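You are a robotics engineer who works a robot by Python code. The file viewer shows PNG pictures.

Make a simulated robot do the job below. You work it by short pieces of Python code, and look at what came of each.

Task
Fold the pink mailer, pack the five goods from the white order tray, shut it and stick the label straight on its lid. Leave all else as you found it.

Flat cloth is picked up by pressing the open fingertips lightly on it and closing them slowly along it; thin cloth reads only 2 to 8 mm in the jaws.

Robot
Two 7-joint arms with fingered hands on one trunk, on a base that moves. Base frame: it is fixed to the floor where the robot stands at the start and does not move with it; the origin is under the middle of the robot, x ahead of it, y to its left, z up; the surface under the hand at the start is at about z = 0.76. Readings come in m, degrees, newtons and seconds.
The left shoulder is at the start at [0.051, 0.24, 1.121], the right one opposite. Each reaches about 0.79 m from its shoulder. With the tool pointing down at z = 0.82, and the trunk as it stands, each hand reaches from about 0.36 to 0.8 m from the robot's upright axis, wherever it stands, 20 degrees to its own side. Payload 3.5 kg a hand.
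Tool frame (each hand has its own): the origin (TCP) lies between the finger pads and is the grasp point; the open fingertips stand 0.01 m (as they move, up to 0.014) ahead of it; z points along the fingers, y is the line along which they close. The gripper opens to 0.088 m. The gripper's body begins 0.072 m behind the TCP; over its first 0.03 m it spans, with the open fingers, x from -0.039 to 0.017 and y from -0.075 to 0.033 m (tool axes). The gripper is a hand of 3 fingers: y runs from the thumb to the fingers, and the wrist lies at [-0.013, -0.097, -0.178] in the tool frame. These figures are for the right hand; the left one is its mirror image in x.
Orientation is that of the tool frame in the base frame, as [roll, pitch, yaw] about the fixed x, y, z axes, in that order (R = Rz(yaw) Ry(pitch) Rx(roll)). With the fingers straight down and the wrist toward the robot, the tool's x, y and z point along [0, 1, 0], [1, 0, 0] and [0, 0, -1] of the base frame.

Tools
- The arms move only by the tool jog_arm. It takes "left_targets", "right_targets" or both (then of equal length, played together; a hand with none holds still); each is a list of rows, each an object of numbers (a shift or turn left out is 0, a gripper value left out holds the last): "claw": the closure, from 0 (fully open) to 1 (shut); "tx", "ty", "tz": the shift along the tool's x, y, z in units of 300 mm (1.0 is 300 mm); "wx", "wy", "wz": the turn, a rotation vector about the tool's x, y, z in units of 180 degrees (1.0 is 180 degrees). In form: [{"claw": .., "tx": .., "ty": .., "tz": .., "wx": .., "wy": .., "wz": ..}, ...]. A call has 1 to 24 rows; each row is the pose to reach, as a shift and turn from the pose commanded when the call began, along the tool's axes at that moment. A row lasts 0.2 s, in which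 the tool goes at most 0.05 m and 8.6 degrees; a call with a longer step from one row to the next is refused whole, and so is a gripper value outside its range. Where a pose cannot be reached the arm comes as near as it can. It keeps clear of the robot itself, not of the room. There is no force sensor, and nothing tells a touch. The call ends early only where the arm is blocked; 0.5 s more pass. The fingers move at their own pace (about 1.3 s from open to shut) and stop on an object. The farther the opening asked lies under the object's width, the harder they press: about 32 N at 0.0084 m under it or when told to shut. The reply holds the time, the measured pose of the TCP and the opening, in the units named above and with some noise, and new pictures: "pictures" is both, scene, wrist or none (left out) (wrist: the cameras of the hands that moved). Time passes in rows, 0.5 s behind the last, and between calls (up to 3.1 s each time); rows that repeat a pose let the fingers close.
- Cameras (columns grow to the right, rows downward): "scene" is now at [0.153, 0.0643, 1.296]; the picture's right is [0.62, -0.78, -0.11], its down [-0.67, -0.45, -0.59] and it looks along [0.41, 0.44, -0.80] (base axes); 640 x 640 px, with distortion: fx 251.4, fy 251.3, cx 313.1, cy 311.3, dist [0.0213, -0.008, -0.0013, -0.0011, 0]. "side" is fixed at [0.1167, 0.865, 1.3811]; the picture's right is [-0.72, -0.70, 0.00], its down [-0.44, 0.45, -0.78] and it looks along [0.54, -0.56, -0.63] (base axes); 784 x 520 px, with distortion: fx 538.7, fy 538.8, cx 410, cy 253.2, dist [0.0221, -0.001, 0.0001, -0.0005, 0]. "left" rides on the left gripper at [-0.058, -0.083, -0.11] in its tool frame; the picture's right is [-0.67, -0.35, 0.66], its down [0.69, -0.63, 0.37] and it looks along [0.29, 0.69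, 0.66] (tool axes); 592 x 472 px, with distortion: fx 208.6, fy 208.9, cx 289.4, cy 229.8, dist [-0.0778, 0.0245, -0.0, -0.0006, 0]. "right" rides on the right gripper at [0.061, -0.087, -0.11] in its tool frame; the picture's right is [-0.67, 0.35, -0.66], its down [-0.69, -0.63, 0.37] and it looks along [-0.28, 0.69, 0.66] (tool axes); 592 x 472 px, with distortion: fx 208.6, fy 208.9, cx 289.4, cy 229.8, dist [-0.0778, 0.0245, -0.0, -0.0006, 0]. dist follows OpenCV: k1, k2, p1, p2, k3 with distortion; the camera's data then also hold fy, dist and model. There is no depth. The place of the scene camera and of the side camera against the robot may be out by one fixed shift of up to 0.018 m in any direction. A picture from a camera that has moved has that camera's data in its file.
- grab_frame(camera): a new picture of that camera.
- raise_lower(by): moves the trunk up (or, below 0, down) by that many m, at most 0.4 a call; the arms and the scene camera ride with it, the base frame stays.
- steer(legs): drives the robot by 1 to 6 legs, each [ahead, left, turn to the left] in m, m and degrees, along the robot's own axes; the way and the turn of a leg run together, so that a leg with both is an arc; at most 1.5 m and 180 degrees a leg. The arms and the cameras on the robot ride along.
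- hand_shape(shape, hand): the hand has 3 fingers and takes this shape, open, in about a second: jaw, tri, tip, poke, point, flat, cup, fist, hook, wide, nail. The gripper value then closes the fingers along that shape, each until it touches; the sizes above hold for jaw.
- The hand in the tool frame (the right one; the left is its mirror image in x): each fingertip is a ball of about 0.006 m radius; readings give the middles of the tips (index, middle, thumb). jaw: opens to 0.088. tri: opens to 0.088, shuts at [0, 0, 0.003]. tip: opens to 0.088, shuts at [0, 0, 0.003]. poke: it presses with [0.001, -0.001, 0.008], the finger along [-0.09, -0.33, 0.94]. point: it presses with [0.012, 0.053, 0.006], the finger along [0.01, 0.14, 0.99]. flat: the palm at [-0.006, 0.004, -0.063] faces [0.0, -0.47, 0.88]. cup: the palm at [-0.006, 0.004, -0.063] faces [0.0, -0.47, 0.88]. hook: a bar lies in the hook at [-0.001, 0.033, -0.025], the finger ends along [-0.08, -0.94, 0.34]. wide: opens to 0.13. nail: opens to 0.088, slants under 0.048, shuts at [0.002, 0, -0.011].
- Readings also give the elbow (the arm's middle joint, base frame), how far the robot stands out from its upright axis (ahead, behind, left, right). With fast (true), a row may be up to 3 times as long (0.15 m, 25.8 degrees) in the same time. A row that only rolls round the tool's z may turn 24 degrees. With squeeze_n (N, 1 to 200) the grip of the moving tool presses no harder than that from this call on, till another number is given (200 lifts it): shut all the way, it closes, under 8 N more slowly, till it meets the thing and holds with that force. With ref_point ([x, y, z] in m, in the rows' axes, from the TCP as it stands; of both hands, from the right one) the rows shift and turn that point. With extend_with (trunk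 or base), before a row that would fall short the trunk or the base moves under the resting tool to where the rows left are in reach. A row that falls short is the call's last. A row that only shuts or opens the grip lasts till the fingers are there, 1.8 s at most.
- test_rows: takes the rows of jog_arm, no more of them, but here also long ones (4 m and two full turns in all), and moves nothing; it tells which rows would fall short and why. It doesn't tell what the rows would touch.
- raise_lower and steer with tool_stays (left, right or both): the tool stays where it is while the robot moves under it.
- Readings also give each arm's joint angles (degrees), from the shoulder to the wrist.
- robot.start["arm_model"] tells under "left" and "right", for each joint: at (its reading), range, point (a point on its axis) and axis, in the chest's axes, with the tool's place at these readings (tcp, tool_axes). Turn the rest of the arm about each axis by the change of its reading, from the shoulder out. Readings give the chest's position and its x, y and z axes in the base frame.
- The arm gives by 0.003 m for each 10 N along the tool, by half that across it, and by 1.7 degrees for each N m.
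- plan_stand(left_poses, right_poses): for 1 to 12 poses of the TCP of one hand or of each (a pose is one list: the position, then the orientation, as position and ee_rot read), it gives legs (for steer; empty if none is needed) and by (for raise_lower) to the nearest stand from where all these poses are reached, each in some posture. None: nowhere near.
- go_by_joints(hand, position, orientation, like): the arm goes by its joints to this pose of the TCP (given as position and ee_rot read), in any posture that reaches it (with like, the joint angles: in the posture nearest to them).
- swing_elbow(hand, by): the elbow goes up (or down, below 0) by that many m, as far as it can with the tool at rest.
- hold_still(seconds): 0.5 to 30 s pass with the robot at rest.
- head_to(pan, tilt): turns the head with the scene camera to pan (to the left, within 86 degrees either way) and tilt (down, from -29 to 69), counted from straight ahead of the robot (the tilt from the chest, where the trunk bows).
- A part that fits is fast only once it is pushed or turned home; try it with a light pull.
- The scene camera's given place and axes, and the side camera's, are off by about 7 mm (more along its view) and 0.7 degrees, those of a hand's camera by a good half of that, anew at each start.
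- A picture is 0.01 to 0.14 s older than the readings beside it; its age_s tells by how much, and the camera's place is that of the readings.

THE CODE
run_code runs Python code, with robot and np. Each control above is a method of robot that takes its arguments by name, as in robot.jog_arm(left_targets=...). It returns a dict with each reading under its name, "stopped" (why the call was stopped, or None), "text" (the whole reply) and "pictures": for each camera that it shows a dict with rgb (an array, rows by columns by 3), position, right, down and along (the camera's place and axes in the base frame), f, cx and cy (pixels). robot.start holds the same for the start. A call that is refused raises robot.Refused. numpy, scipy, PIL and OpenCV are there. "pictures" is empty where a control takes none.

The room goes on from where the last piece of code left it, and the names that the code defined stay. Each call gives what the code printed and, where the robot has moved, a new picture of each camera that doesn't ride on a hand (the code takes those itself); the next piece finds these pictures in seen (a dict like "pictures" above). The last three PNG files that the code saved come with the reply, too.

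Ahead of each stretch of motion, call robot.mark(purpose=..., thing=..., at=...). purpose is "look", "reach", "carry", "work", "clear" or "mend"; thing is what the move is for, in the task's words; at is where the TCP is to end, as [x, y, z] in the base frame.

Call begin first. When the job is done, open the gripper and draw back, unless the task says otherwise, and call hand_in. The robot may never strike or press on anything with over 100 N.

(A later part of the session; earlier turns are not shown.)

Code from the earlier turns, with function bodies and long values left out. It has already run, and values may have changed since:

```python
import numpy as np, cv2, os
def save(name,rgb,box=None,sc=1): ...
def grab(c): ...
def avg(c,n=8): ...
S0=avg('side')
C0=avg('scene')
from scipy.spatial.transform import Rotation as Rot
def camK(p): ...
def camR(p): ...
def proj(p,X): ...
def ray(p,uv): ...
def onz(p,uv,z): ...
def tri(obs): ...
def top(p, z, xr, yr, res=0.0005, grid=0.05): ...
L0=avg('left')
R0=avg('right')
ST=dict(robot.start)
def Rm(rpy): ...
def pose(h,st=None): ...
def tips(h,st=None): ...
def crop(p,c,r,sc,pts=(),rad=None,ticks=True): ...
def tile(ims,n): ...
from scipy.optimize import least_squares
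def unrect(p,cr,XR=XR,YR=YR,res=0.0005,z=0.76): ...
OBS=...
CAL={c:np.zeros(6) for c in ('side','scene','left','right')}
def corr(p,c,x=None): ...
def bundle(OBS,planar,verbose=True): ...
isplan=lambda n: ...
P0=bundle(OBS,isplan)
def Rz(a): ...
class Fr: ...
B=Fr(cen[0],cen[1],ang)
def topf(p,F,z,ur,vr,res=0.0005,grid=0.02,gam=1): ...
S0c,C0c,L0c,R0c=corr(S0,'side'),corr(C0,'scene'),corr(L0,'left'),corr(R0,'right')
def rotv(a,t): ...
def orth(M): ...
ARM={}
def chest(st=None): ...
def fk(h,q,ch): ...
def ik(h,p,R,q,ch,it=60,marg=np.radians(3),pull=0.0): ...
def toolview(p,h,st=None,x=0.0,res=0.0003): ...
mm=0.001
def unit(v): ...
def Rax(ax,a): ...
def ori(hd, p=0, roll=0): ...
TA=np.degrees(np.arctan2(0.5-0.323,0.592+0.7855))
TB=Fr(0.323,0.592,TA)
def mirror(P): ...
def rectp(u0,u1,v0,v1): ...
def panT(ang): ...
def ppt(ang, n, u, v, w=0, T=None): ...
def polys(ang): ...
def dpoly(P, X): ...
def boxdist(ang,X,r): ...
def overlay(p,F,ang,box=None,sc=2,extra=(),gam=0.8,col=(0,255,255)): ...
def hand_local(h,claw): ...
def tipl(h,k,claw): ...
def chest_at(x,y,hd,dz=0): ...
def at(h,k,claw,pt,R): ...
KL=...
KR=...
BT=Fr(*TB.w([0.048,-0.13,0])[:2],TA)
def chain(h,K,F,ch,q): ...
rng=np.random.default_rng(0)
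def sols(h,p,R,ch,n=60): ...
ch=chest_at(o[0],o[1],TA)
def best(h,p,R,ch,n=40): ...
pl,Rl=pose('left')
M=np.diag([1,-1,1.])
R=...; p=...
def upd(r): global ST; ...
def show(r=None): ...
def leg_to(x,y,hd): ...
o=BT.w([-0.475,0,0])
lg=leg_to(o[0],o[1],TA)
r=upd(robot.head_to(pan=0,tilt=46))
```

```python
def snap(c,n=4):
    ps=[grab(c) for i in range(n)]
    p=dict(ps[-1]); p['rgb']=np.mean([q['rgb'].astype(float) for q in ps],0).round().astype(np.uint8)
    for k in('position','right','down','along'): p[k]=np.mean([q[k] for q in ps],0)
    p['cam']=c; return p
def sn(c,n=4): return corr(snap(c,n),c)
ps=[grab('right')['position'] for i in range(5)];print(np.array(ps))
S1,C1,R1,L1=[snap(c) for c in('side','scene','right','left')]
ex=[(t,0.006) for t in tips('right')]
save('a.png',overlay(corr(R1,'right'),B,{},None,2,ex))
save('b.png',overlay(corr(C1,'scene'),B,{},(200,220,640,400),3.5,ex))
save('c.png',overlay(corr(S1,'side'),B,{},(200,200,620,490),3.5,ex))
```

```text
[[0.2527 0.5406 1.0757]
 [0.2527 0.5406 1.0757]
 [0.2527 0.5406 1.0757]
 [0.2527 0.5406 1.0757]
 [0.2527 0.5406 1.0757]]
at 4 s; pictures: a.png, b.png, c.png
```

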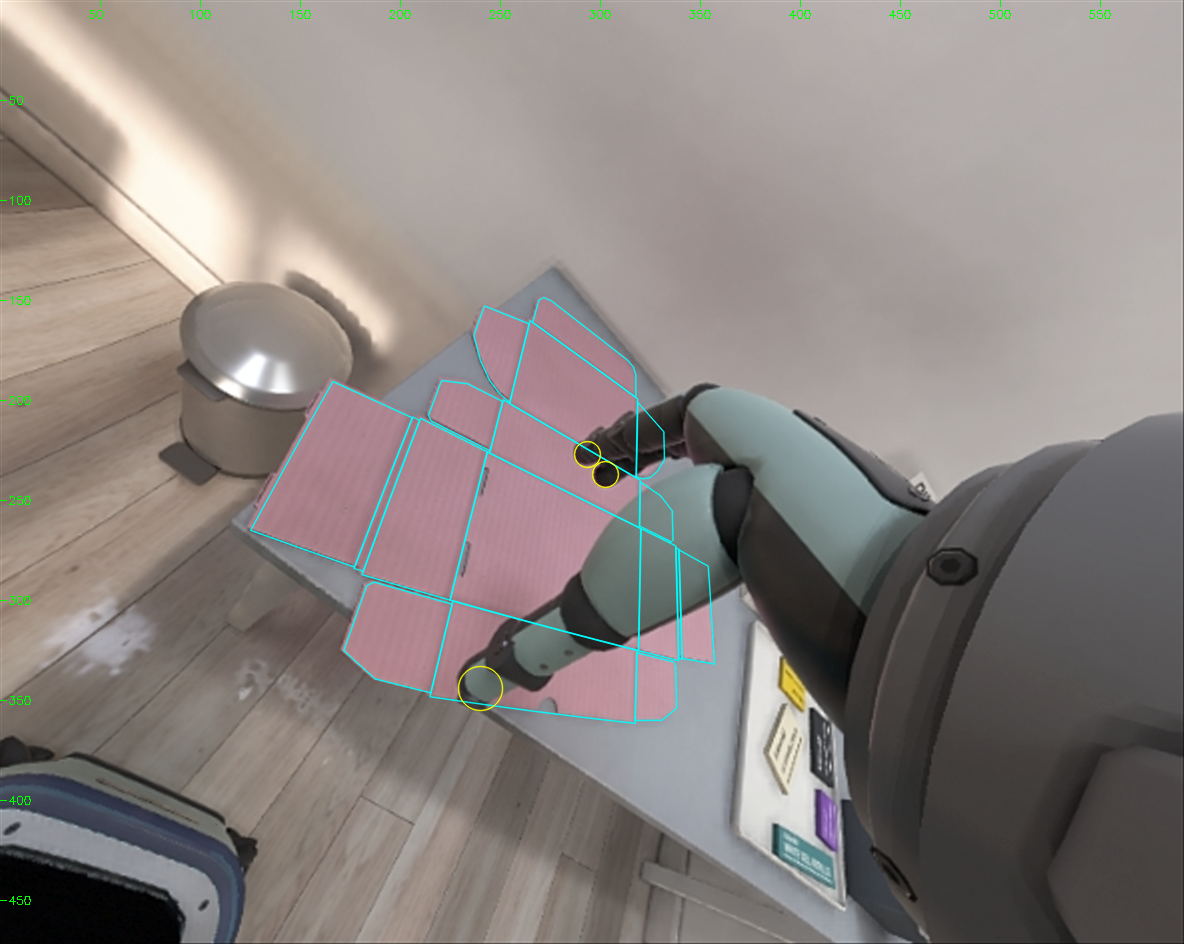

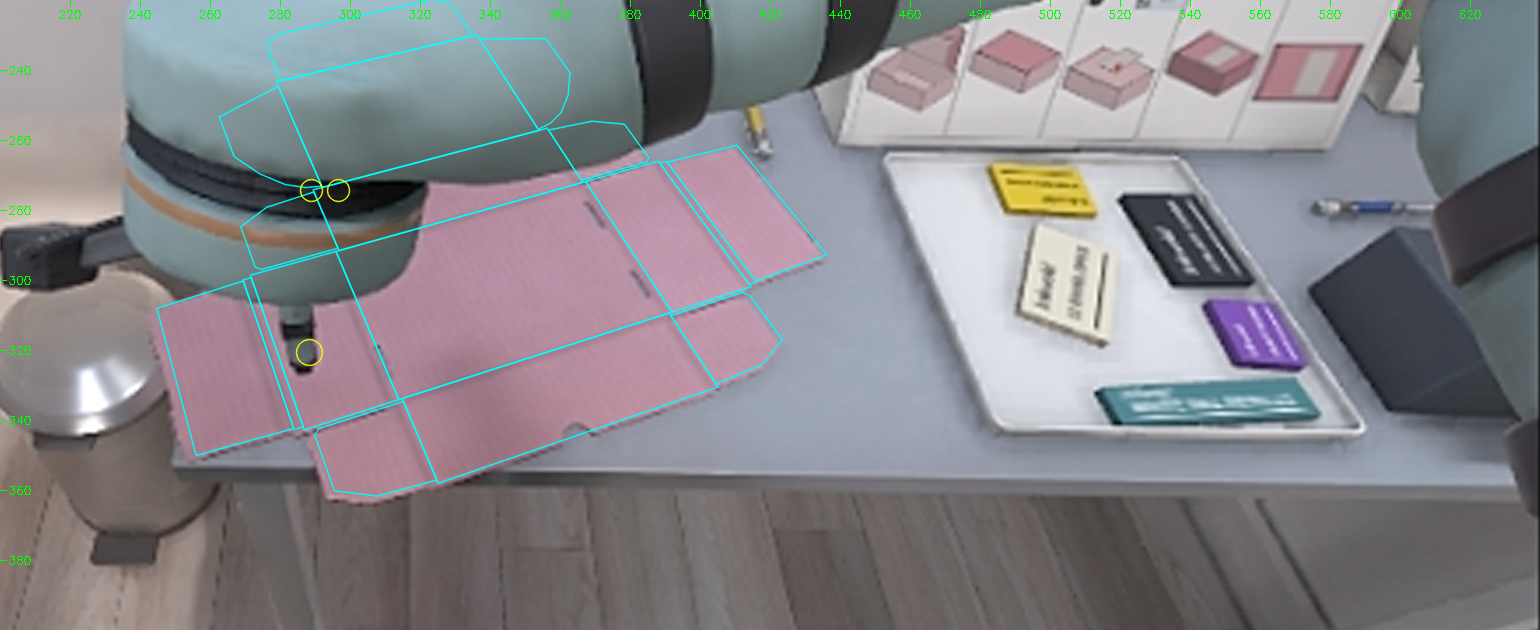

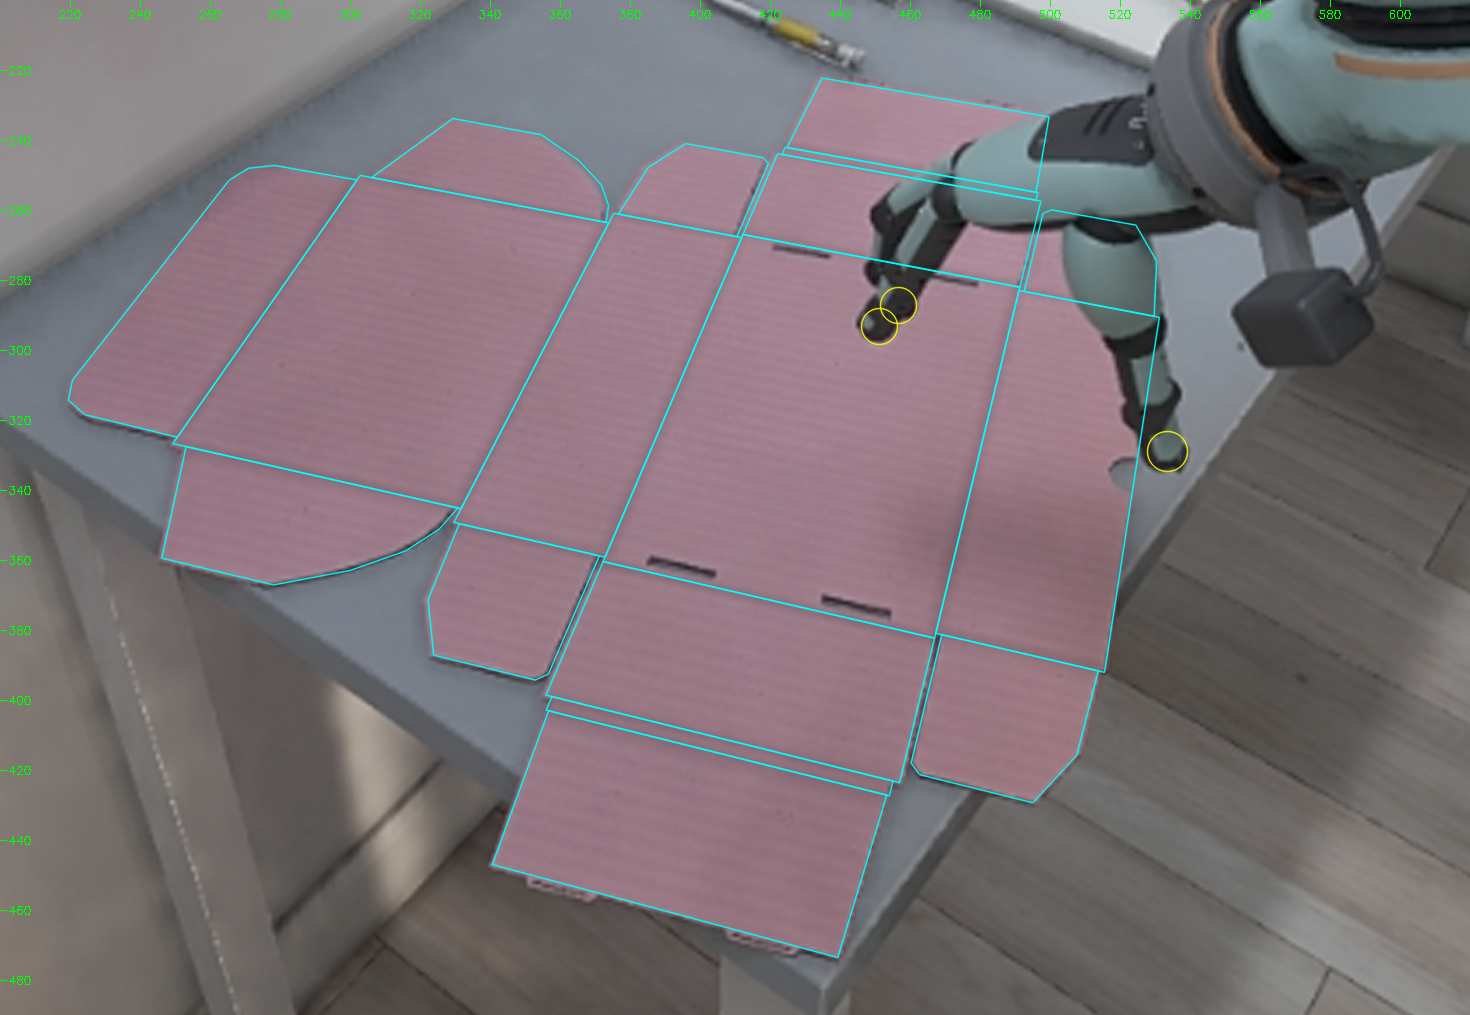

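```python
def feat(im):
    f=im.astype(np.float32); g=np.log(f+8)
    return np.dstack([(g[...,0]-g[...,1])*2,g.mean(-1)-cv2.GaussianBlur(g.mean(-1),(0,0),8)]).astype(np.float32)
def match(p,F,uv,ref=None,r=0.016,s=0.008):
    refs=[S0c,L0c,R0c] if ref is None else [ref]
    bestm=None
    for q in refs:
        T=feat(cv2.GaussianBlur(topf(q,B,0.003,(uv[0]-r,uv[0]+r),(uv[1]-r,uv[1]+r),0.0005,None),(0,0),1.5))
        I=feat(topf(p,F,0.003,(uv[0]-r-s,uv[0]+r+s),(uv[1]-r-s,uv[1]+r+s),0.0005,None))
        m=cv2.matchTemplate(I,T,cv2.TM_CCOEFF_NORMED);_,v,_,l=cv2.minMaxLoc(m)
        if bestm is None or v>bestm[0]: bestm=(v,np.array([s-l[1]*0.0005,s-l[0]*0.0005]))
    return bestm
def addobs(p,thr=0.85):
    c=p['cam'];pc=corr(p,c);n_=0
    for n in P0:
        if not isplan(n): continue
        l=B.l(P0[n]); uv=proj(pc,P0[n]); h,w=p['rgb'].shape[:2]
        if not(10<uv[0]<w-10 and 10<uv[1]<h-10): continue
        v,d=match(pc,B,l[:2])
        print(c,n,round(v,2),(d*1000).round(1),end='; ')
        if v>thr and abs(d).max()<0.0075: OBS.append((c,p,n,proj(pc,B.w(l+np.r_[d,0])),0.6));n_+=1
    print(n_)
addobs(C1,0.8);addobs(R1,0.8)
TR=tips('right')
OBS+=[('side',S1,TR[0],(200+877/3.5,200+324/3.5),.8),('side',S1,TR[2],(200+1167/3.5,200+451/3.5),.8),('scene',C1,TR[2],(200+302/3.5,220+360/3.5),.8)]
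# extra world-frame shift for the scene camera
CAL['sceneW']=np.zeros(6)
def corr(p,c,x=None,w=None):
    x=CAL[c] if x is None else x
    R=camR(p); q=dict(p)
    q['position']=p['position']+x[:3]@R
    if c=='scene': q['position']=q['position']+(CAL['sceneW'] if w is None else w)[:3]
    q['right'],q['down'],q['along']=Rot.from_rotvec(x[3:]).as_matrix()@R
    return q
def bundle(OBS,planar,verbose=True):
    cams=list(CAL);nc=6*len(cams); names=sorted({o[2] for o in OBS if isinstance(o[2],str)})
    pics=list({id(o[1]):0 for o in OBS if o[0]!='side'})
    X0=[tri([(corr(o[1],o[0]),np.array(o[3])) for o in OBS if isinstance(o[2],str) and o[2]==n])[0] for n in names]
    x0=np.r_[np.concatenate([CAL[c] for c in cams]),np.ravel(X0),np.zeros(3*len(pics)),0.763];npn=3*len(names)
    grp={}
    for o in OBS: grp.setdefault(id(o[1]),[]).append(o)
    def f(x):
        cal={c:x[6*i:6*i+6] for i,c in enumerate(cams)}
        P=dict(zip(names,x[nc:nc+npn].reshape(-1,3)));dP=dict(zip(pics,x[nc+npn:-1].reshape(-1,3))); r=[]
        for k,g in grp.items():
            pc=corr(g[0][1],g[0][0],cal[g[0][0]],cal['sceneW']);d=dP.get(k,0)
            X=np.array([P[o[2]]-d if isinstance(o[2],str) else o[2] for o in g])
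            r+=list(((proj(pc,X)-np.array([o[3] for o in g]))/np.array([o[4] for o in g])[:,None]).ravel())
        for c in cams:
            sp,sr=(0.012,0.012) if c=='side' else (0.008,0.012) if c[:5]=='scene' else (0.005,0.007)
            r+=list(cal[c][:3]/sp)+list(cal[c][3:]/sr)
        r+=list(x[nc+npn:-1]/0.0007)
        r+=[(P[n][2]-x[-1])/0.0005 for n in names if planar(n)]
        return np.array(r)
    so=least_squares(f,x0,loss='soft_l1',f_scale=2,x_scale=0.01);x=so.x
    for i,c in enumerate(cams): CAL[c]=x[6*i:6*i+6]
    print('rms',np.sqrt(np.mean(so.fun**2)),'z',x[-1], 'sd',np.sqrt(np.linalg.inv(so.jac.T@so.jac)[-1,-1]))
    for c in cams: print(c,(CAL[c][:3]*1000).round(1),np.degrees(CAL[c][3:]).round(2))
    return dict(zip(names,x[nc:nc+npn].reshape(-1,3)))
P1=bundle(OBS,isplan)
print(np.mean([P1[n]-P0[n] for n in P0 if isplan(n)],0))
ch=chest();q0=np.radians(ST['right_joint angles'])
p,R=at('right','c',0,(0,-30,60),ori(45,0));pw,Rw=B.w(p),B.R@R
bs=best('right',pw,Rw,ch,80);q1=np.radians(bs[-1][1]);print(np.degrees(q1).round())
for t in np.linspace(0,1,9):
    pp,RR,P,A=fk('right',q0+(q1-q0)*t,ch);print(pp.round(3),P[3].round(2),RR[:,2].round(2))
```

```text
scene eRF 0.99 [-4.  4.]; scene fLB 1.0 [8. 8.]; scene fLF 1.0 [8. 8.]; scene fRB 0.53 [-4.  5.]; scene fRF 0.84 [-3.5  4.5]; scene iLB 1.0 [8. 8.]; scene iLF 1.0 [8. 8.]; scene iRB 0.98 [-4.   4.5]; scene iRF 0.99 [-4.5  3.5]; scene notch 1.0 [8. 8.]; scene sLB 1.0 [8. 8.]; scene sLF 1.0 [8. 8.]; scene sRB 0.93 [-3.5  4. ]; scene sRF 0.91 [-4.  4.]; scene wL 1.0 [8. 8.]; scene wR 0.03 [-8. -8.]; 6
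right eRF 0.99 [1.  2.5]; right fLB 1.0 [8. 8.]; right fLF 1.0 [8. 8.]; right fRB 0.17 [1.5 4.5]; right fRF 0.37 [ 0.  -8.5]; right iLB 1.0 [8. 8.]; right iLF 1.0 [8. 8.]; right iRB 0.26 [8.  1.5]; right iRF 0.99 [0.  3.5]; right notch 1.0 [8. 8.]; right sLB 1.0 [8. 8.]; right sLF 1.0 [8. 8.]; right sRB 0.19 [3. 1.]; right sRF 0.17 [8. 8.]; right wL 1.0 [8. 8.]; right wR 0.05 [8. 8.]; 2
rms 0.42971370724857544 z 0.7632885271884031 sd 0.001252054016764167
side [ 2.8 -6.4  5.1] [-0.01 -0.68  0.17]
scene [ 3.7 -4.3 -2.4] [-0.24 -0.27  0.66]
left [ -4.1   3.3 -12. ] [-0.2  -0.33 -0.46]
right [ 7.2 -2.5 -0.5] [ 0.01 -0.02  0.2 ]
sceneW [  0.3 -10.8   5.1] [0. 0. 0.]
[-1.77492424e-04 -6.16237054e-05 -9.22184415e-05]
[ 57.  36. -35.  77.  96. -80. -10.]
[0.342 0.491 0.967] [0.32 0.2  1.22] [-0. -0. -1.]
[0.269 0.54  0.958] [0.33 0.19 1.19] [-0.51  0.27 -0.82]
[0.229 0.599 1.018] [0.33 0.18 1.16] [-0.74  0.6  -0.29]
[0.271 0.638 1.113] [0.33 0.17 1.12] [-0.48  0.81  0.33]
[0.394 0.629 1.172] [0.33 0.15 1.09] [0.17 0.75 0.64]
[0.533 0.568 1.14 ] [0.32 0.14 1.06] [0.79 0.45 0.41]
[0.612 0.482 1.029] [0.31 0.12 1.03] [ 0.97  0.12 -0.21]
[0.595 0.41  0.902] [0.29 0.11 1.  ] [ 0.61 -0.04 -0.79]
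[0.514 0.365 0.822] [0.27 0.09 0.97] [ 0. -0. -1.]
at 4 s; pictures: none, as the robot has not moved
```

```python
from scipy.interpolate import PchipInterpolator
from scipy.spatial.transform import RotationSpline, Slerp
CMD={h:[*pose(h),0.0] for h in('left','right')}
def rpy(R): return [float(a) for a in Rot.from_matrix(R).as_euler('xyz',degrees=True)]
def adiff(R1,R2): return np.degrees(np.linalg.norm(Rot.from_matrix(R1.T@R2).as_rotvec()))
def W(F,p,R,c): return (F.w(p),F.R@R,c)
def path(start,keys,step=0.04,astep=7.5,cstep=0.15,smooth=True):
    """keys: (p,R,claw[,step]) world; returns rows"""
    K=[tuple(start)]+list(keys);T=[0]
    for a,b in zip(K[:-1],K[1:]):
        s=b[3] if len(b)>3 else step
        T.append(T[-1]+max(np.linalg.norm(b[0]-a[0])/s,adiff(a[1],b[1])/astep,abs(b[2]-a[2])/cstep,0.05))
    T=np.array(T);P=np.array([np.r_[k[0],k[2]] for k in K]);Rs=Rot.from_matrix(np.array([k[1] for k in K]))
    f=PchipInterpolator(T,P) if smooth and len(K)>2 else (lambda t:np.array([np.interp(t,T,P[:,j]) for j in range(4)]).T)
    sl=Slerp(T,Rs);n=int(np.ceil(T[-1]-1e-6))
    while True:
        t=np.linspace(0,T[-1],n+1);X=f(t);Rr_=sl(np.clip(t,0,T[-1])).as_matrix()
        if np.linalg.norm(np.diff(X[:,:3],axis=0),axis=1).max()<0.049 and max(adiff(a,b) for a,b in zip(Rr_[:-1],Rr_[1:]))<8.5: break
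        n+=1
    return [(x[:3],R,float(np.clip(x[3],0,1))) for x,R in zip(X[1:],Rr_[1:])]
def torows(h,rows,start=None):
    p0,R0_,_=start or CMD[h];out=[]
    for p,R,c in rows:
        t=R0_.T@(p-p0)/0.3;w=Rot.from_matrix(R0_.T@R).as_rotvec()/np.pi
        out.append(dict(claw=float(c),tx=float(t[0]),ty=float(t[1]),tz=float(t[2]),wx=float(w[0]),wy=float(w[1]),wz=float(w[2])))
    return out
def err():
    for h in('left','right'):
        p,R=pose(h);print(h,'meas-cmd mm',((p-CMD[h][0])*1000).round(1),'deg',np.degrees(Rot.from_matrix(R@CMD[h][1].T).as_rotvec()).round(1),'w',ST[h+'_gripper_width'],'q',np.round(ST[h+'_joint angles']).astype(int).tolist())
def run(left=None,right=None,quiet=False,**kw):
    A={h:list(r) for h,r in(('left',left),('right',right)) if r}
    n=max(len(r) for r in A.values())
    for r in A.values(): r+=[r[-1]]*(n-len(r))
    k=int(np.ceil(n/24));b=np.linspace(0,n,k+1).round().astype(int)
    for i,j in zip(b[:-1],b[1:]):
        r=upd(robot.jog_arm(**{h+'_targets':torows(h,A[h][i:j]) for h in A},**kw))
        for h in A: CMD[h]=list(A[h][j-1])
        if r['stopped']:
            print('STOPPED',r['stopped'],'rows',i,j);print(r['text']);err();return False
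    if not quiet: print('t',ST['t'],'rows',n);err()
    return True
def test(left=None,right=None):
    A={h:list(r) for h,r in(('left',left),('right',right)) if r}
    n=max(len(r) for r in A.values())
    for r in A.values(): r+=[r[-1]]*(n-len(r))
    idx=np.unique(np.linspace(-1,n-1,min(n,24)+1).round().astype(int)[1:])
    r=robot.test_rows(**{h+'_targets':torows(h,[A[h][i] for i in idx]) for h in A});print(r['text'][:900]);return r
robot.mark(purpose='reach',thing='pink mailer',at=[float(x) for x in pw])
r=upd(robot.go_by_joints(hand='right',position=[float(x) for x in pw],orientation=rpy(Rw),like=[float(x) for x in np.degrees(q1)]))
CMD['right']=[pw,Rw,0.0];print(r['stopped']);err();print(ST['t'],ST['chest position'],ST['right_elbow'])
R2=snap('right');ex=[(t,0.006) for t in tips('right')]
save('a.png',overlay(corr(R2,'right'),B,{},None,2,ex))
```

```text
None
left meas-cmd mm [ 0.  -0.2  0.1] deg [0. 0. 0.] w 0.0875 q [-32, 69, 40, 132, 88, -74, 43]
right meas-cmd mm [-0.4  0.4 -1.2] deg [0.1 0.1 0. ] w 0.0879 q [57, 38, -36, 78, 97, -79, -10]
8.8 [-0.0587, 0.4138, 1.1222] [0.27, 0.09, 0.9765]
at 9 s; pictures: scene, side, a.png
```

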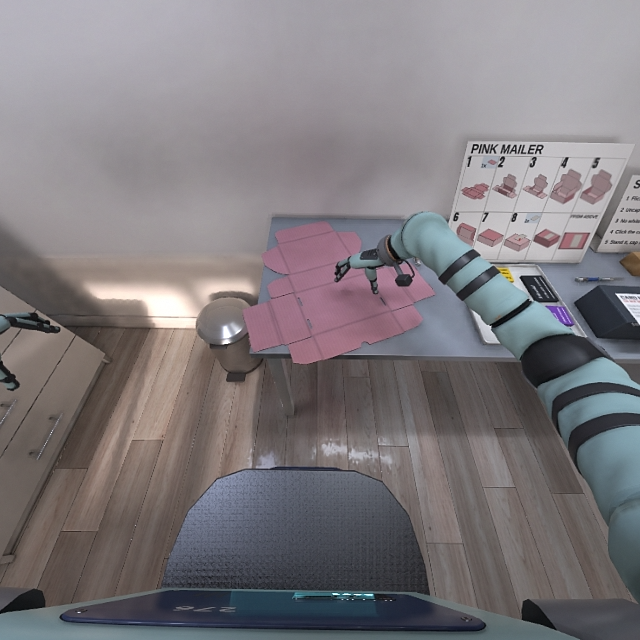

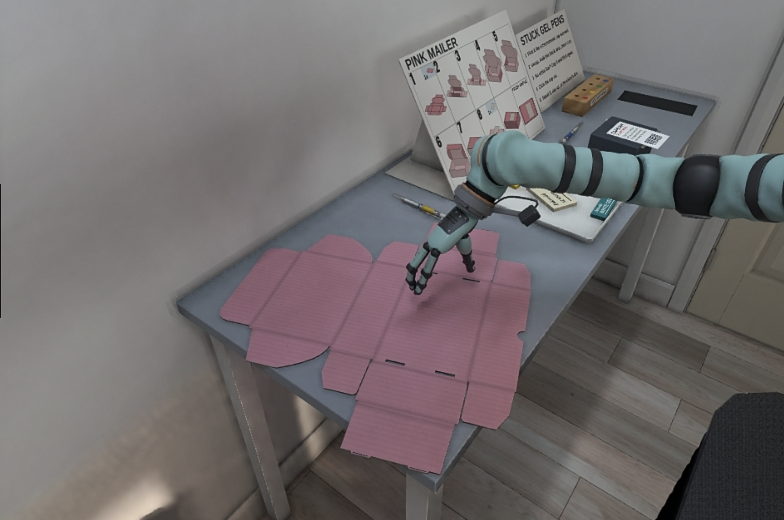

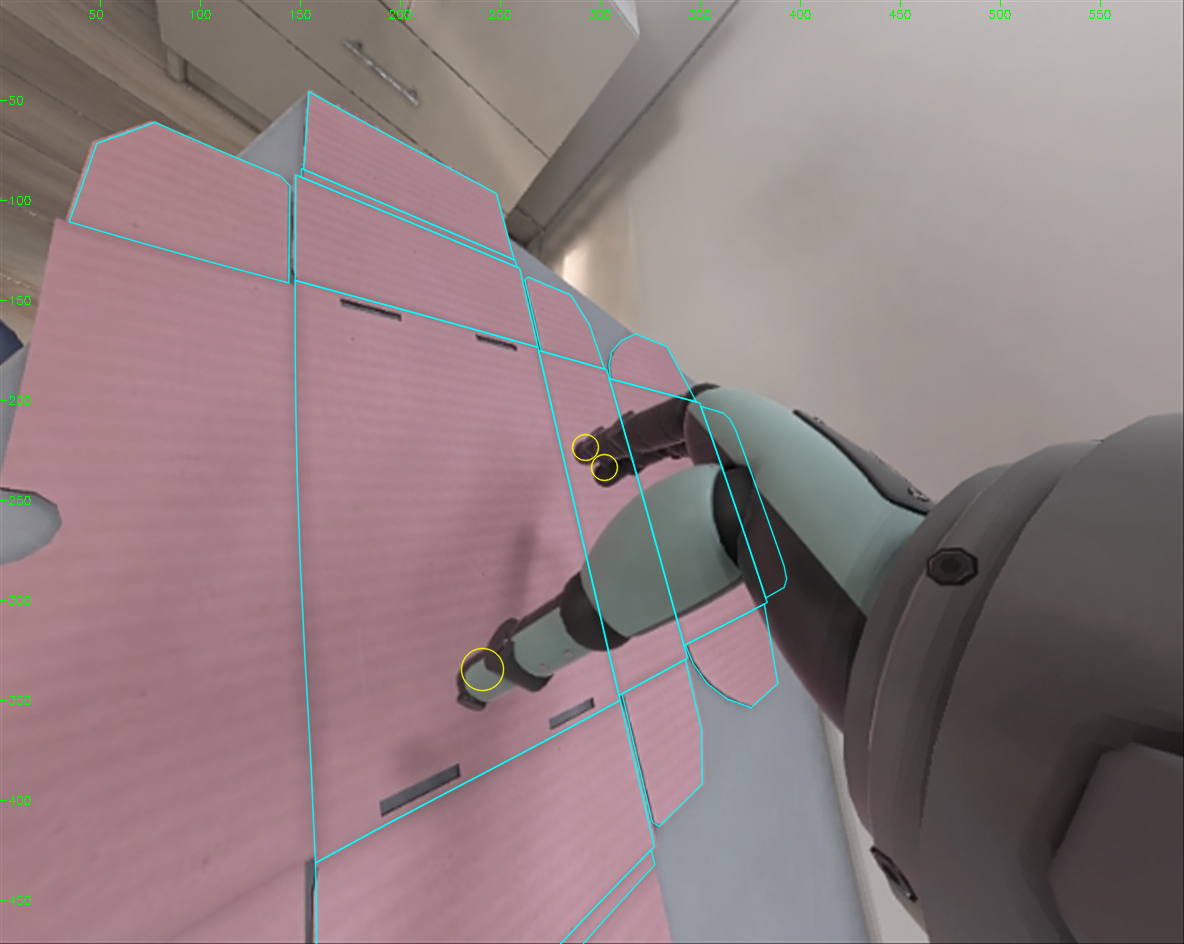

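```python
print(r['text'])
p,R=pose('right');print('cam in tool',(R2['position']-p)@R,(R1['position']-np.array([0.343, 0.4911, 0.967]))@Rm([-179.8, 0.1, 97.3]))
print('cam in cmd tool',(R2['position']-pw)@Rw, camR(R2)@Rw)
def match(p,F,uv,ref=None,r=0.016,s=0.008):
    refs=[S0c,L0c,R0c] if ref is None else [ref]
    bestm=(-1,np.zeros(2))
    for q in refs:
        t=topf(q,B,0.003,(uv[0]-r,uv[0]+r),(uv[1]-r,uv[1]+r),0.0005,None)
        if (t.sum(-1)==0).any(): continue
        T=feat(cv2.GaussianBlur(t,(0,0),1.5))
        I=feat(cv2.GaussianBlur(topf(p,F,0.003,(uv[0]-r-s,uv[0]+r+s),(uv[1]-r-s,uv[1]+r+s),0.0005,None),(0,0),1.5))
        m=cv2.matchTemplate(I,T,cv2.TM_CCOEFF_NORMED);_,v,_,l=cv2.minMaxLoc(m)
        if v>bestm[0]: bestm=(v,np.array([s-l[1]*0.0005,s-l[0]*0.0005]))
    return bestm
OBS=[o for o in OBS if not((o[1] is C1 or o[1] is R1) and isinstance(o[2],str))]
C2=snap('scene');S2=snap('side')
for p_ in(C1,R1,R2,C2): addobs(p_,0.85)
P1=bundle(OBS,isplan)
print(np.mean([P1[n]-P0[n] for n in P0 if isplan(n)],0))
ex=[(t,0.006) for t in tips('right')]
save('a.png',overlay(corr(S2,'side'),B,None,(390,220,500,310),8,ex))
save('b.png',overlay(corr(C2,'scene'),B,None,(320,230,420,310),8,ex))
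save('c.png',overlay(corr(C2,'scene'),B,None,(440,130,640,270),7))
```

```text
t: 8.8
left_position: [0.2033, 0.892, 0.9102]
left_ee_rot: [-179.8, 0.0, 97.3]
left_gripper_width: 0.0875
left_shape: jaw
left_fingertips: [[-0.005, 0.0484, 0.0018], [0.009, 0.0501, 0.0028], [0.0003, -0.05, 0.0007]]
left_joint angles: [-31.6, 68.9, 40.4, 132.2, 88.3, -74.3, 42.6]
left_elbow: [-0.1796, 0.9224, 1.0583]
right_position: [0.5138, 0.365, 0.821]
right_ee_rot: [179.9, -0.1, 163.1]
right_gripper_width: 0.0879
right_shape: jaw
right_fingertips: [[0.005, 0.0485, 0.002], [-0.0088, 0.05, 0.0039], [0.0001, -0.0509, 0.0009]]
right_joint angles: [57.0, 37.5, -36.2, 78.0, 97.0, -78.9, -10.0]
right_elbow: [0.27, 0.09, 0.9765]
trunk travel left (down, up): [-0.2, 0.255]
robot x, y, heading: [-0.082, 0.4064, 7.2]
stands out: [0.628, 0.23, 0.591, 0.44]
chest position: [-0.0587, 0.4138, 1.1222]
chest axes: [[0.977, 0.1239, -0.1734], [-0.126, 0.992, -0.0009], [0.1719, 0.0227, 0.9848]]
head pan, tilt: [0.1, 46.0]
cam in tool [ 0.05931561 -0.08831742 -0.11025095] [ 0.0603829  -0.08365766 -0.1085142 ]
cam in cmd tool [ 0.05957556 -0.08825806 -0.10895   ] [[-0.67181734  0.34635236 -0.65475301]
 [-0.68401539 -0.62927382  0.36896803]
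 [-0.28422598  0.69574025  0.65966741]]
scene eRF 0.99 [-0.5  0.5]; scene fLB 0.16 [-5.   0.5]; scene fLF 0.78 [0.5 1.5]; scene fRB 0.49 [-1.   1.5]; scene fRF 0.84 [0.  0.5]; scene iLB 0.93 [0.5 2. ]; scene iLF 0.87 [0.5 0.5]; scene iRB 0.99 [-0.5  1. ]; scene iRF 0.99 [-0.5 -0.5]; scene notch 0.98 [0.5 0.5]; scene sLB 0.11 [8. 7.]; scene sLF 0.91 [1.5 0.5]; scene sRB 0.94 [0.  0.5]; scene sRF 0.91 [-0.5  0.5]; scene wL 0.31 [ 2. -8.]; scene wR 0.01 [-8. -8.]; 9
right eRF 0.99 [0.5 1. ]; right fLB 0.84 [0.5 1. ]; right fLF 0.77 [0.5 1. ]; right fRB 0.17 [1. 3.]; right fRF 0.31 [-0.5 -8.5]; right iLB 0.87 [1.5 2.5]; right iLF 0.94 [1.  0.5]; right iRB 0.26 [ 8. -1.]; right iRF 0.99 [-0.5  1.5]; right notch 0.87 [-1.5 -0.5]; right sLB 0.91 [1.  1.5]; right sLF 0.92 [0.5 0.5]; right sRB 0.19 [ 3.  -0.5]; right sRF 0.2 [8.  7.5]; right wL 0.89 [1. 0.]; right wR 0.11 [8. 8.]; 8
right fLB 0.82 [-2. -3.]; right fLF 0.81 [ 0.  -2.5]; right fRB 0.9 [-1.   0.5]; right fRF 0.31 [0.5 8. ]; right iLB 0.88 [-4. -2.]; right iLF 0.91 [ 0.  -3.5]; right notch 0.61 [ 1.5 -2. ]; right sLB 0.89 [-1.5 -1.5]; right sLF 0.87 [-0.5 -1. ]; right sRB 0.91 [-1.  -0.5]; right sRF 0.91 [-1.  -0.5]; right wL 0.85 [-2.  -4.5]; right wR 1.0 [-0.5 -0.5]; 9
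scene eRF 0.99 [-0.5  0.5]; scene fLB 0.76 [0.5 1. ]; scene fLF 0.86 [0.5 1. ]; scene fRB 0.19 [-6. -8.]; scene fRF 0.83 [-0.5  0.5]; scene iLB 0.93 [0.5 1.5]; scene iLF 0.88 [0.  0.5]; scene iRB 0.69 [0. 1.]; scene iRF 0.99 [-1.  0.]; scene notch 0.98 [0.5 0.5]; scene sLB 0.95 [0. 1.]; scene sLF 0.9 [2.  0.5]; scene sRB 0.27 [-8. -8.]; scene sRF 0.88 [0.  0.5]; scene wL 0.88 [ 1.  -0.5]; scene wR 0.99 [-1.5  1. ]; 11
rms 0.47884692275688867 z 0.7628714935967214 sd 0.0009903483855820722
side [ 3.4 -6.8  3.3] [-0.   -0.59  0.08]
scene [ 3.6 -3.5 -2.6] [-0.35 -0.29  0.69]
left [ -4.    3.3 -12. ] [-0.22 -0.28 -0.48]
right [ 7.5 -1.7 -0.1] [-0.12 -0.05  0.14]
sceneW [  0.2 -10.9   4.7] [-0. -0. -0.]
[ 7.39657915e-04  8.61276956e-05 -5.12405796e-04]
at 9 s; pictures: a.png, b.png, c.png
```

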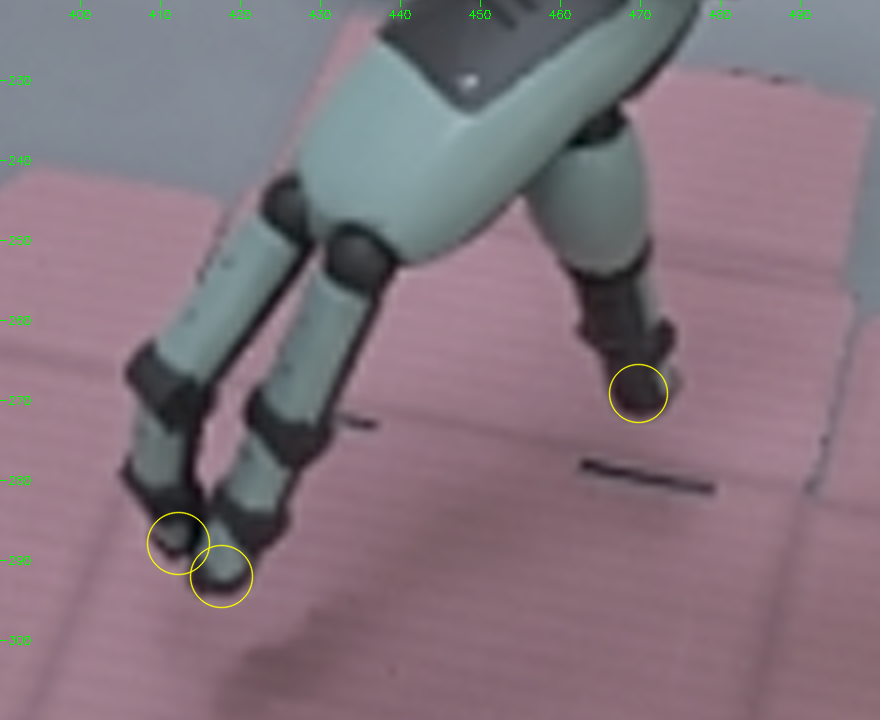

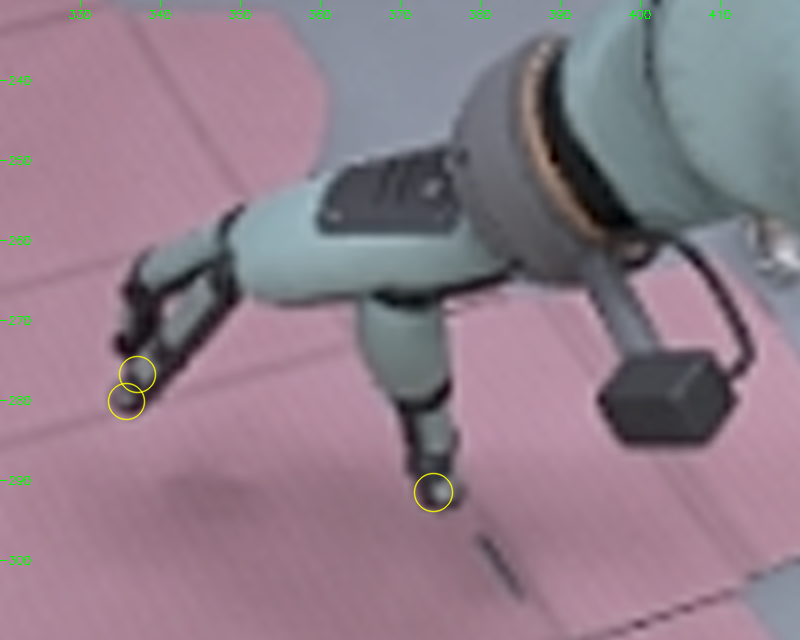

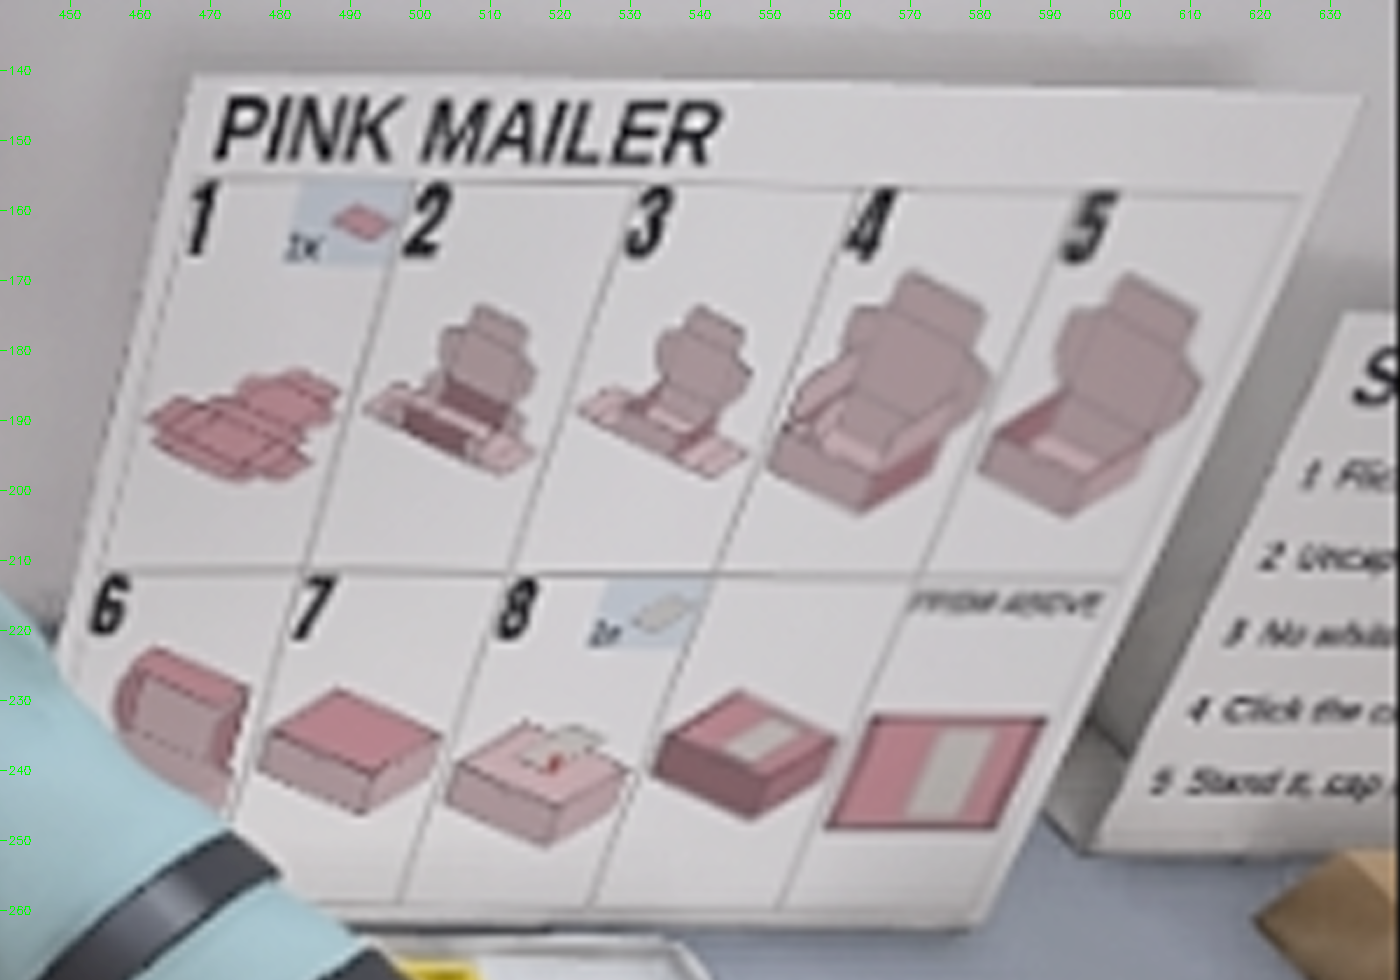

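```python
HC={'right':(np.array([0.061,-0.087,-0.11]),orth(np.array([[-0.67,0.35,-0.656],[-0.686,-0.63,0.366],[-0.285,0.694,0.661]])))}
HC['left']=(np.array([-0.058,-0.083,-0.11]),orth(np.array([[-0.67,-0.35,0.656],[0.686,-0.63,0.366],[0.285,0.694,0.661]])))
def setcam(pic,c,p,R):
    pic['position']=p+R@HC[c][0]; pic['right'],pic['down'],pic['along']=HC[c][1]@R.T; pic['cam']=c
setcam(L0,'left',*pose('left',robot.start));setcam(R0,'right',*pose('right',robot.start))
setcam(R1,'right',np.array([0.343, 0.4911, 0.967]),Rm([-179.8, 0.1, 97.3]));setcam(R2,'right',*pose('right'))
def snap(c,n=4):
    ps=[grab(c) for i in range(n)]
    p=dict(ps[-1]); p['rgb']=np.mean([q['rgb'].astype(float) for q in ps],0).round().astype(np.uint8); p['cam']=c
    if c in HC: setcam(p,c,*pose(c))
    return p
TR=tips('right')
OBS+=[('side',S2,TR[0],(390+221/8,220+570/8),.6),('side',S2,TR[1],(390+180/8,220+533/8),.8),('side',S2,TR[2],(390+642/8,220+387/8),.8),
 ('scene',C2,TR[2],(320+438/8,230+490/8),.6),('scene',C2,TR[0],(320+127/8,230+396/8),.6),
 ('right',R2,TR[0],(294,225),1.5),('right',R2,TR[1],(304,235.5),1.5),('right',R2,TR[2],(239.5,343),2)]
P1=bundle(OBS,isplan)
print(np.mean([P1[n]-P0[n] for n in P0 if isplan(n)],0))
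cen=np.mean([P1[k] for k in('fLB','fLF','fRB','fRF')],0)
vv=(P1['iLB']+P1['iLF']-P1['iRB']-P1['iRF']); ang=np.degrees(np.arctan2(vv[1],vv[0]))-90
print(cen,ang)
S0c,C0c,L0c,R0c=corr(S0,'side'),corr(C0,'scene'),corr(L0,'left'),corr(R0,'right')
for z in (0.760,0.7615): print([onz(S0c,uv,z).round(4) for uv in[(179,303),(190+738/3,200+843/3),(540+1228/7,60+288/7)]])
save('a.png',topf(corr(C2,'scene'),TB,0.0,(-0.04,0.12),(-0.6,0.06),0.0005))
save('b.png',topf(corr(S2,'side'),TB,0.0,(-0.04,0.54),(-0.5,0.06),0.0005))
save('c.png',topf(corr(R1,'right'),TB,0.0,(-0.04,0.54),(-0.5,0.06),0.0005))
```

```text
rms 0.5235051634196821 z 0.7624926782846445 sd 0.0008439281363685988
side [ 2.7 -8.2  1.3] [ 0.17 -0.6   0.26]
scene [ 6.6 -3.3 -2.9] [-0.29 -0.09  0.77]
left [ -2.6   2.  -12. ] [-0.09 -0.1  -0.17]
right [ 7.7 -1.6  1.5] [-0.24  0.03  0.16]
sceneW [-0.2 -9.2  4.9] [-0.  0.  0.]
[-0.00028994  0.00137983 -0.00089212]
[0.50054831 0.39193351 0.76251012] 28.194158950711838
[array([0.8247, 0.6598, 0.76  ]), array([0.3215, 0.5935, 0.76  ]), array([ 0.5012, -0.7857,  0.76  ])]
[array([0.823 , 0.6603, 0.7615]), array([0.321 , 0.5942, 0.7615]), array([ 0.5003, -0.7818,  0.7615])]
at 9 s; pictures: a.png, b.png, c.png
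```

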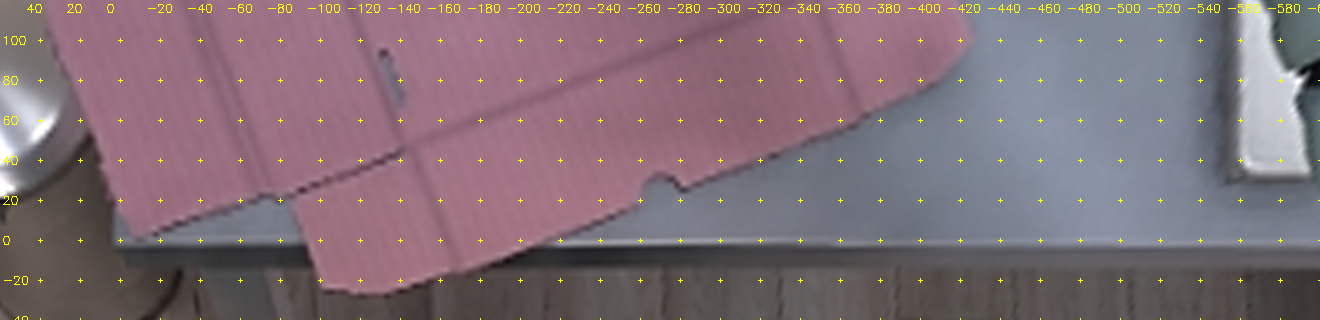

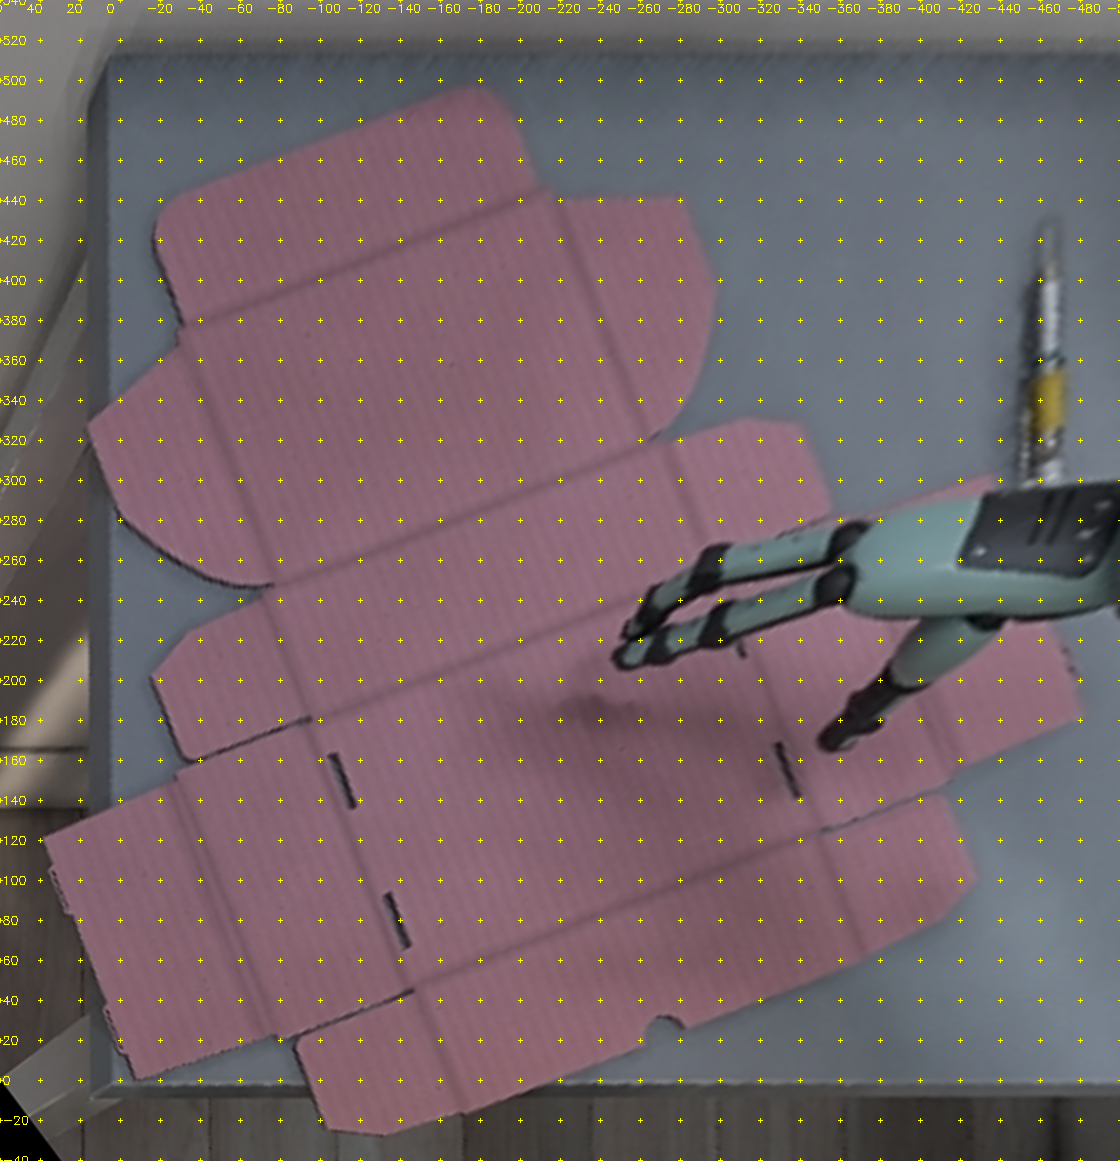

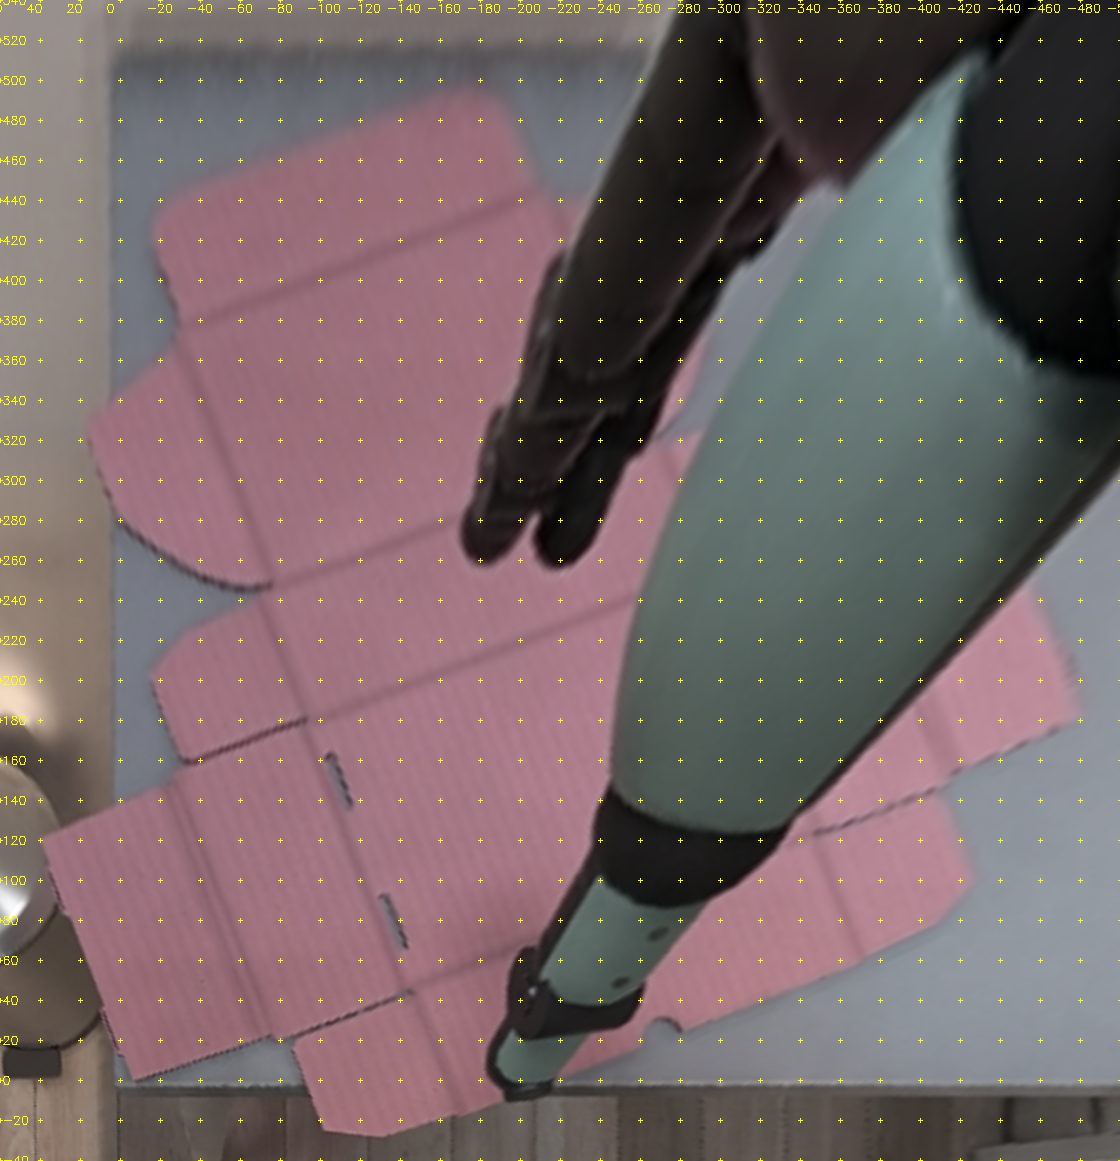

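```python
ZM=0.001
B=Fr(cen[0],cen[1],ang)
TB=Fr(*TB.w([-0.0025,0.0045,0])[:2],7.38)
BT=Fr(*TB.w([0.044,-0.128,0])[:2],TB.a)
Rp=ori(45,1.5);pp=np.array([8,-30,8.5])*mm
rows=path(CMD['right'],[W(B,pp+[0,0,0.008],Rp,0)+(0.02,),W(B,pp,Rp,0)+(0.004,)])
robot.mark(purpose='reach',thing='pink mailer',at=B.w(pp).tolist())
run(right=rows);print(ST['right_fingertips'],tips('right')[:,2]-0.006)
```

```text
t 10.0 rows 5
left meas-cmd mm [-0.4 -0.1  0.2] deg [0. 0. 0.] w 0.0875 q [-32, 69, 40, 132, 88, -74, 43]
right meas-cmd mm [0.3 0.7 1.4] deg [0.1 0.2 0. ] w 0.088 q [54, 32, -36, 69, 94, -73, -20]
[[0.005, 0.0485, 0.002], [-0.0088, 0.05, 0.0039], [0.0001, -0.0509, 0.0009]] [0.76368773 0.76177948 0.76216826]
at 10 s; pictures: scene, side
```

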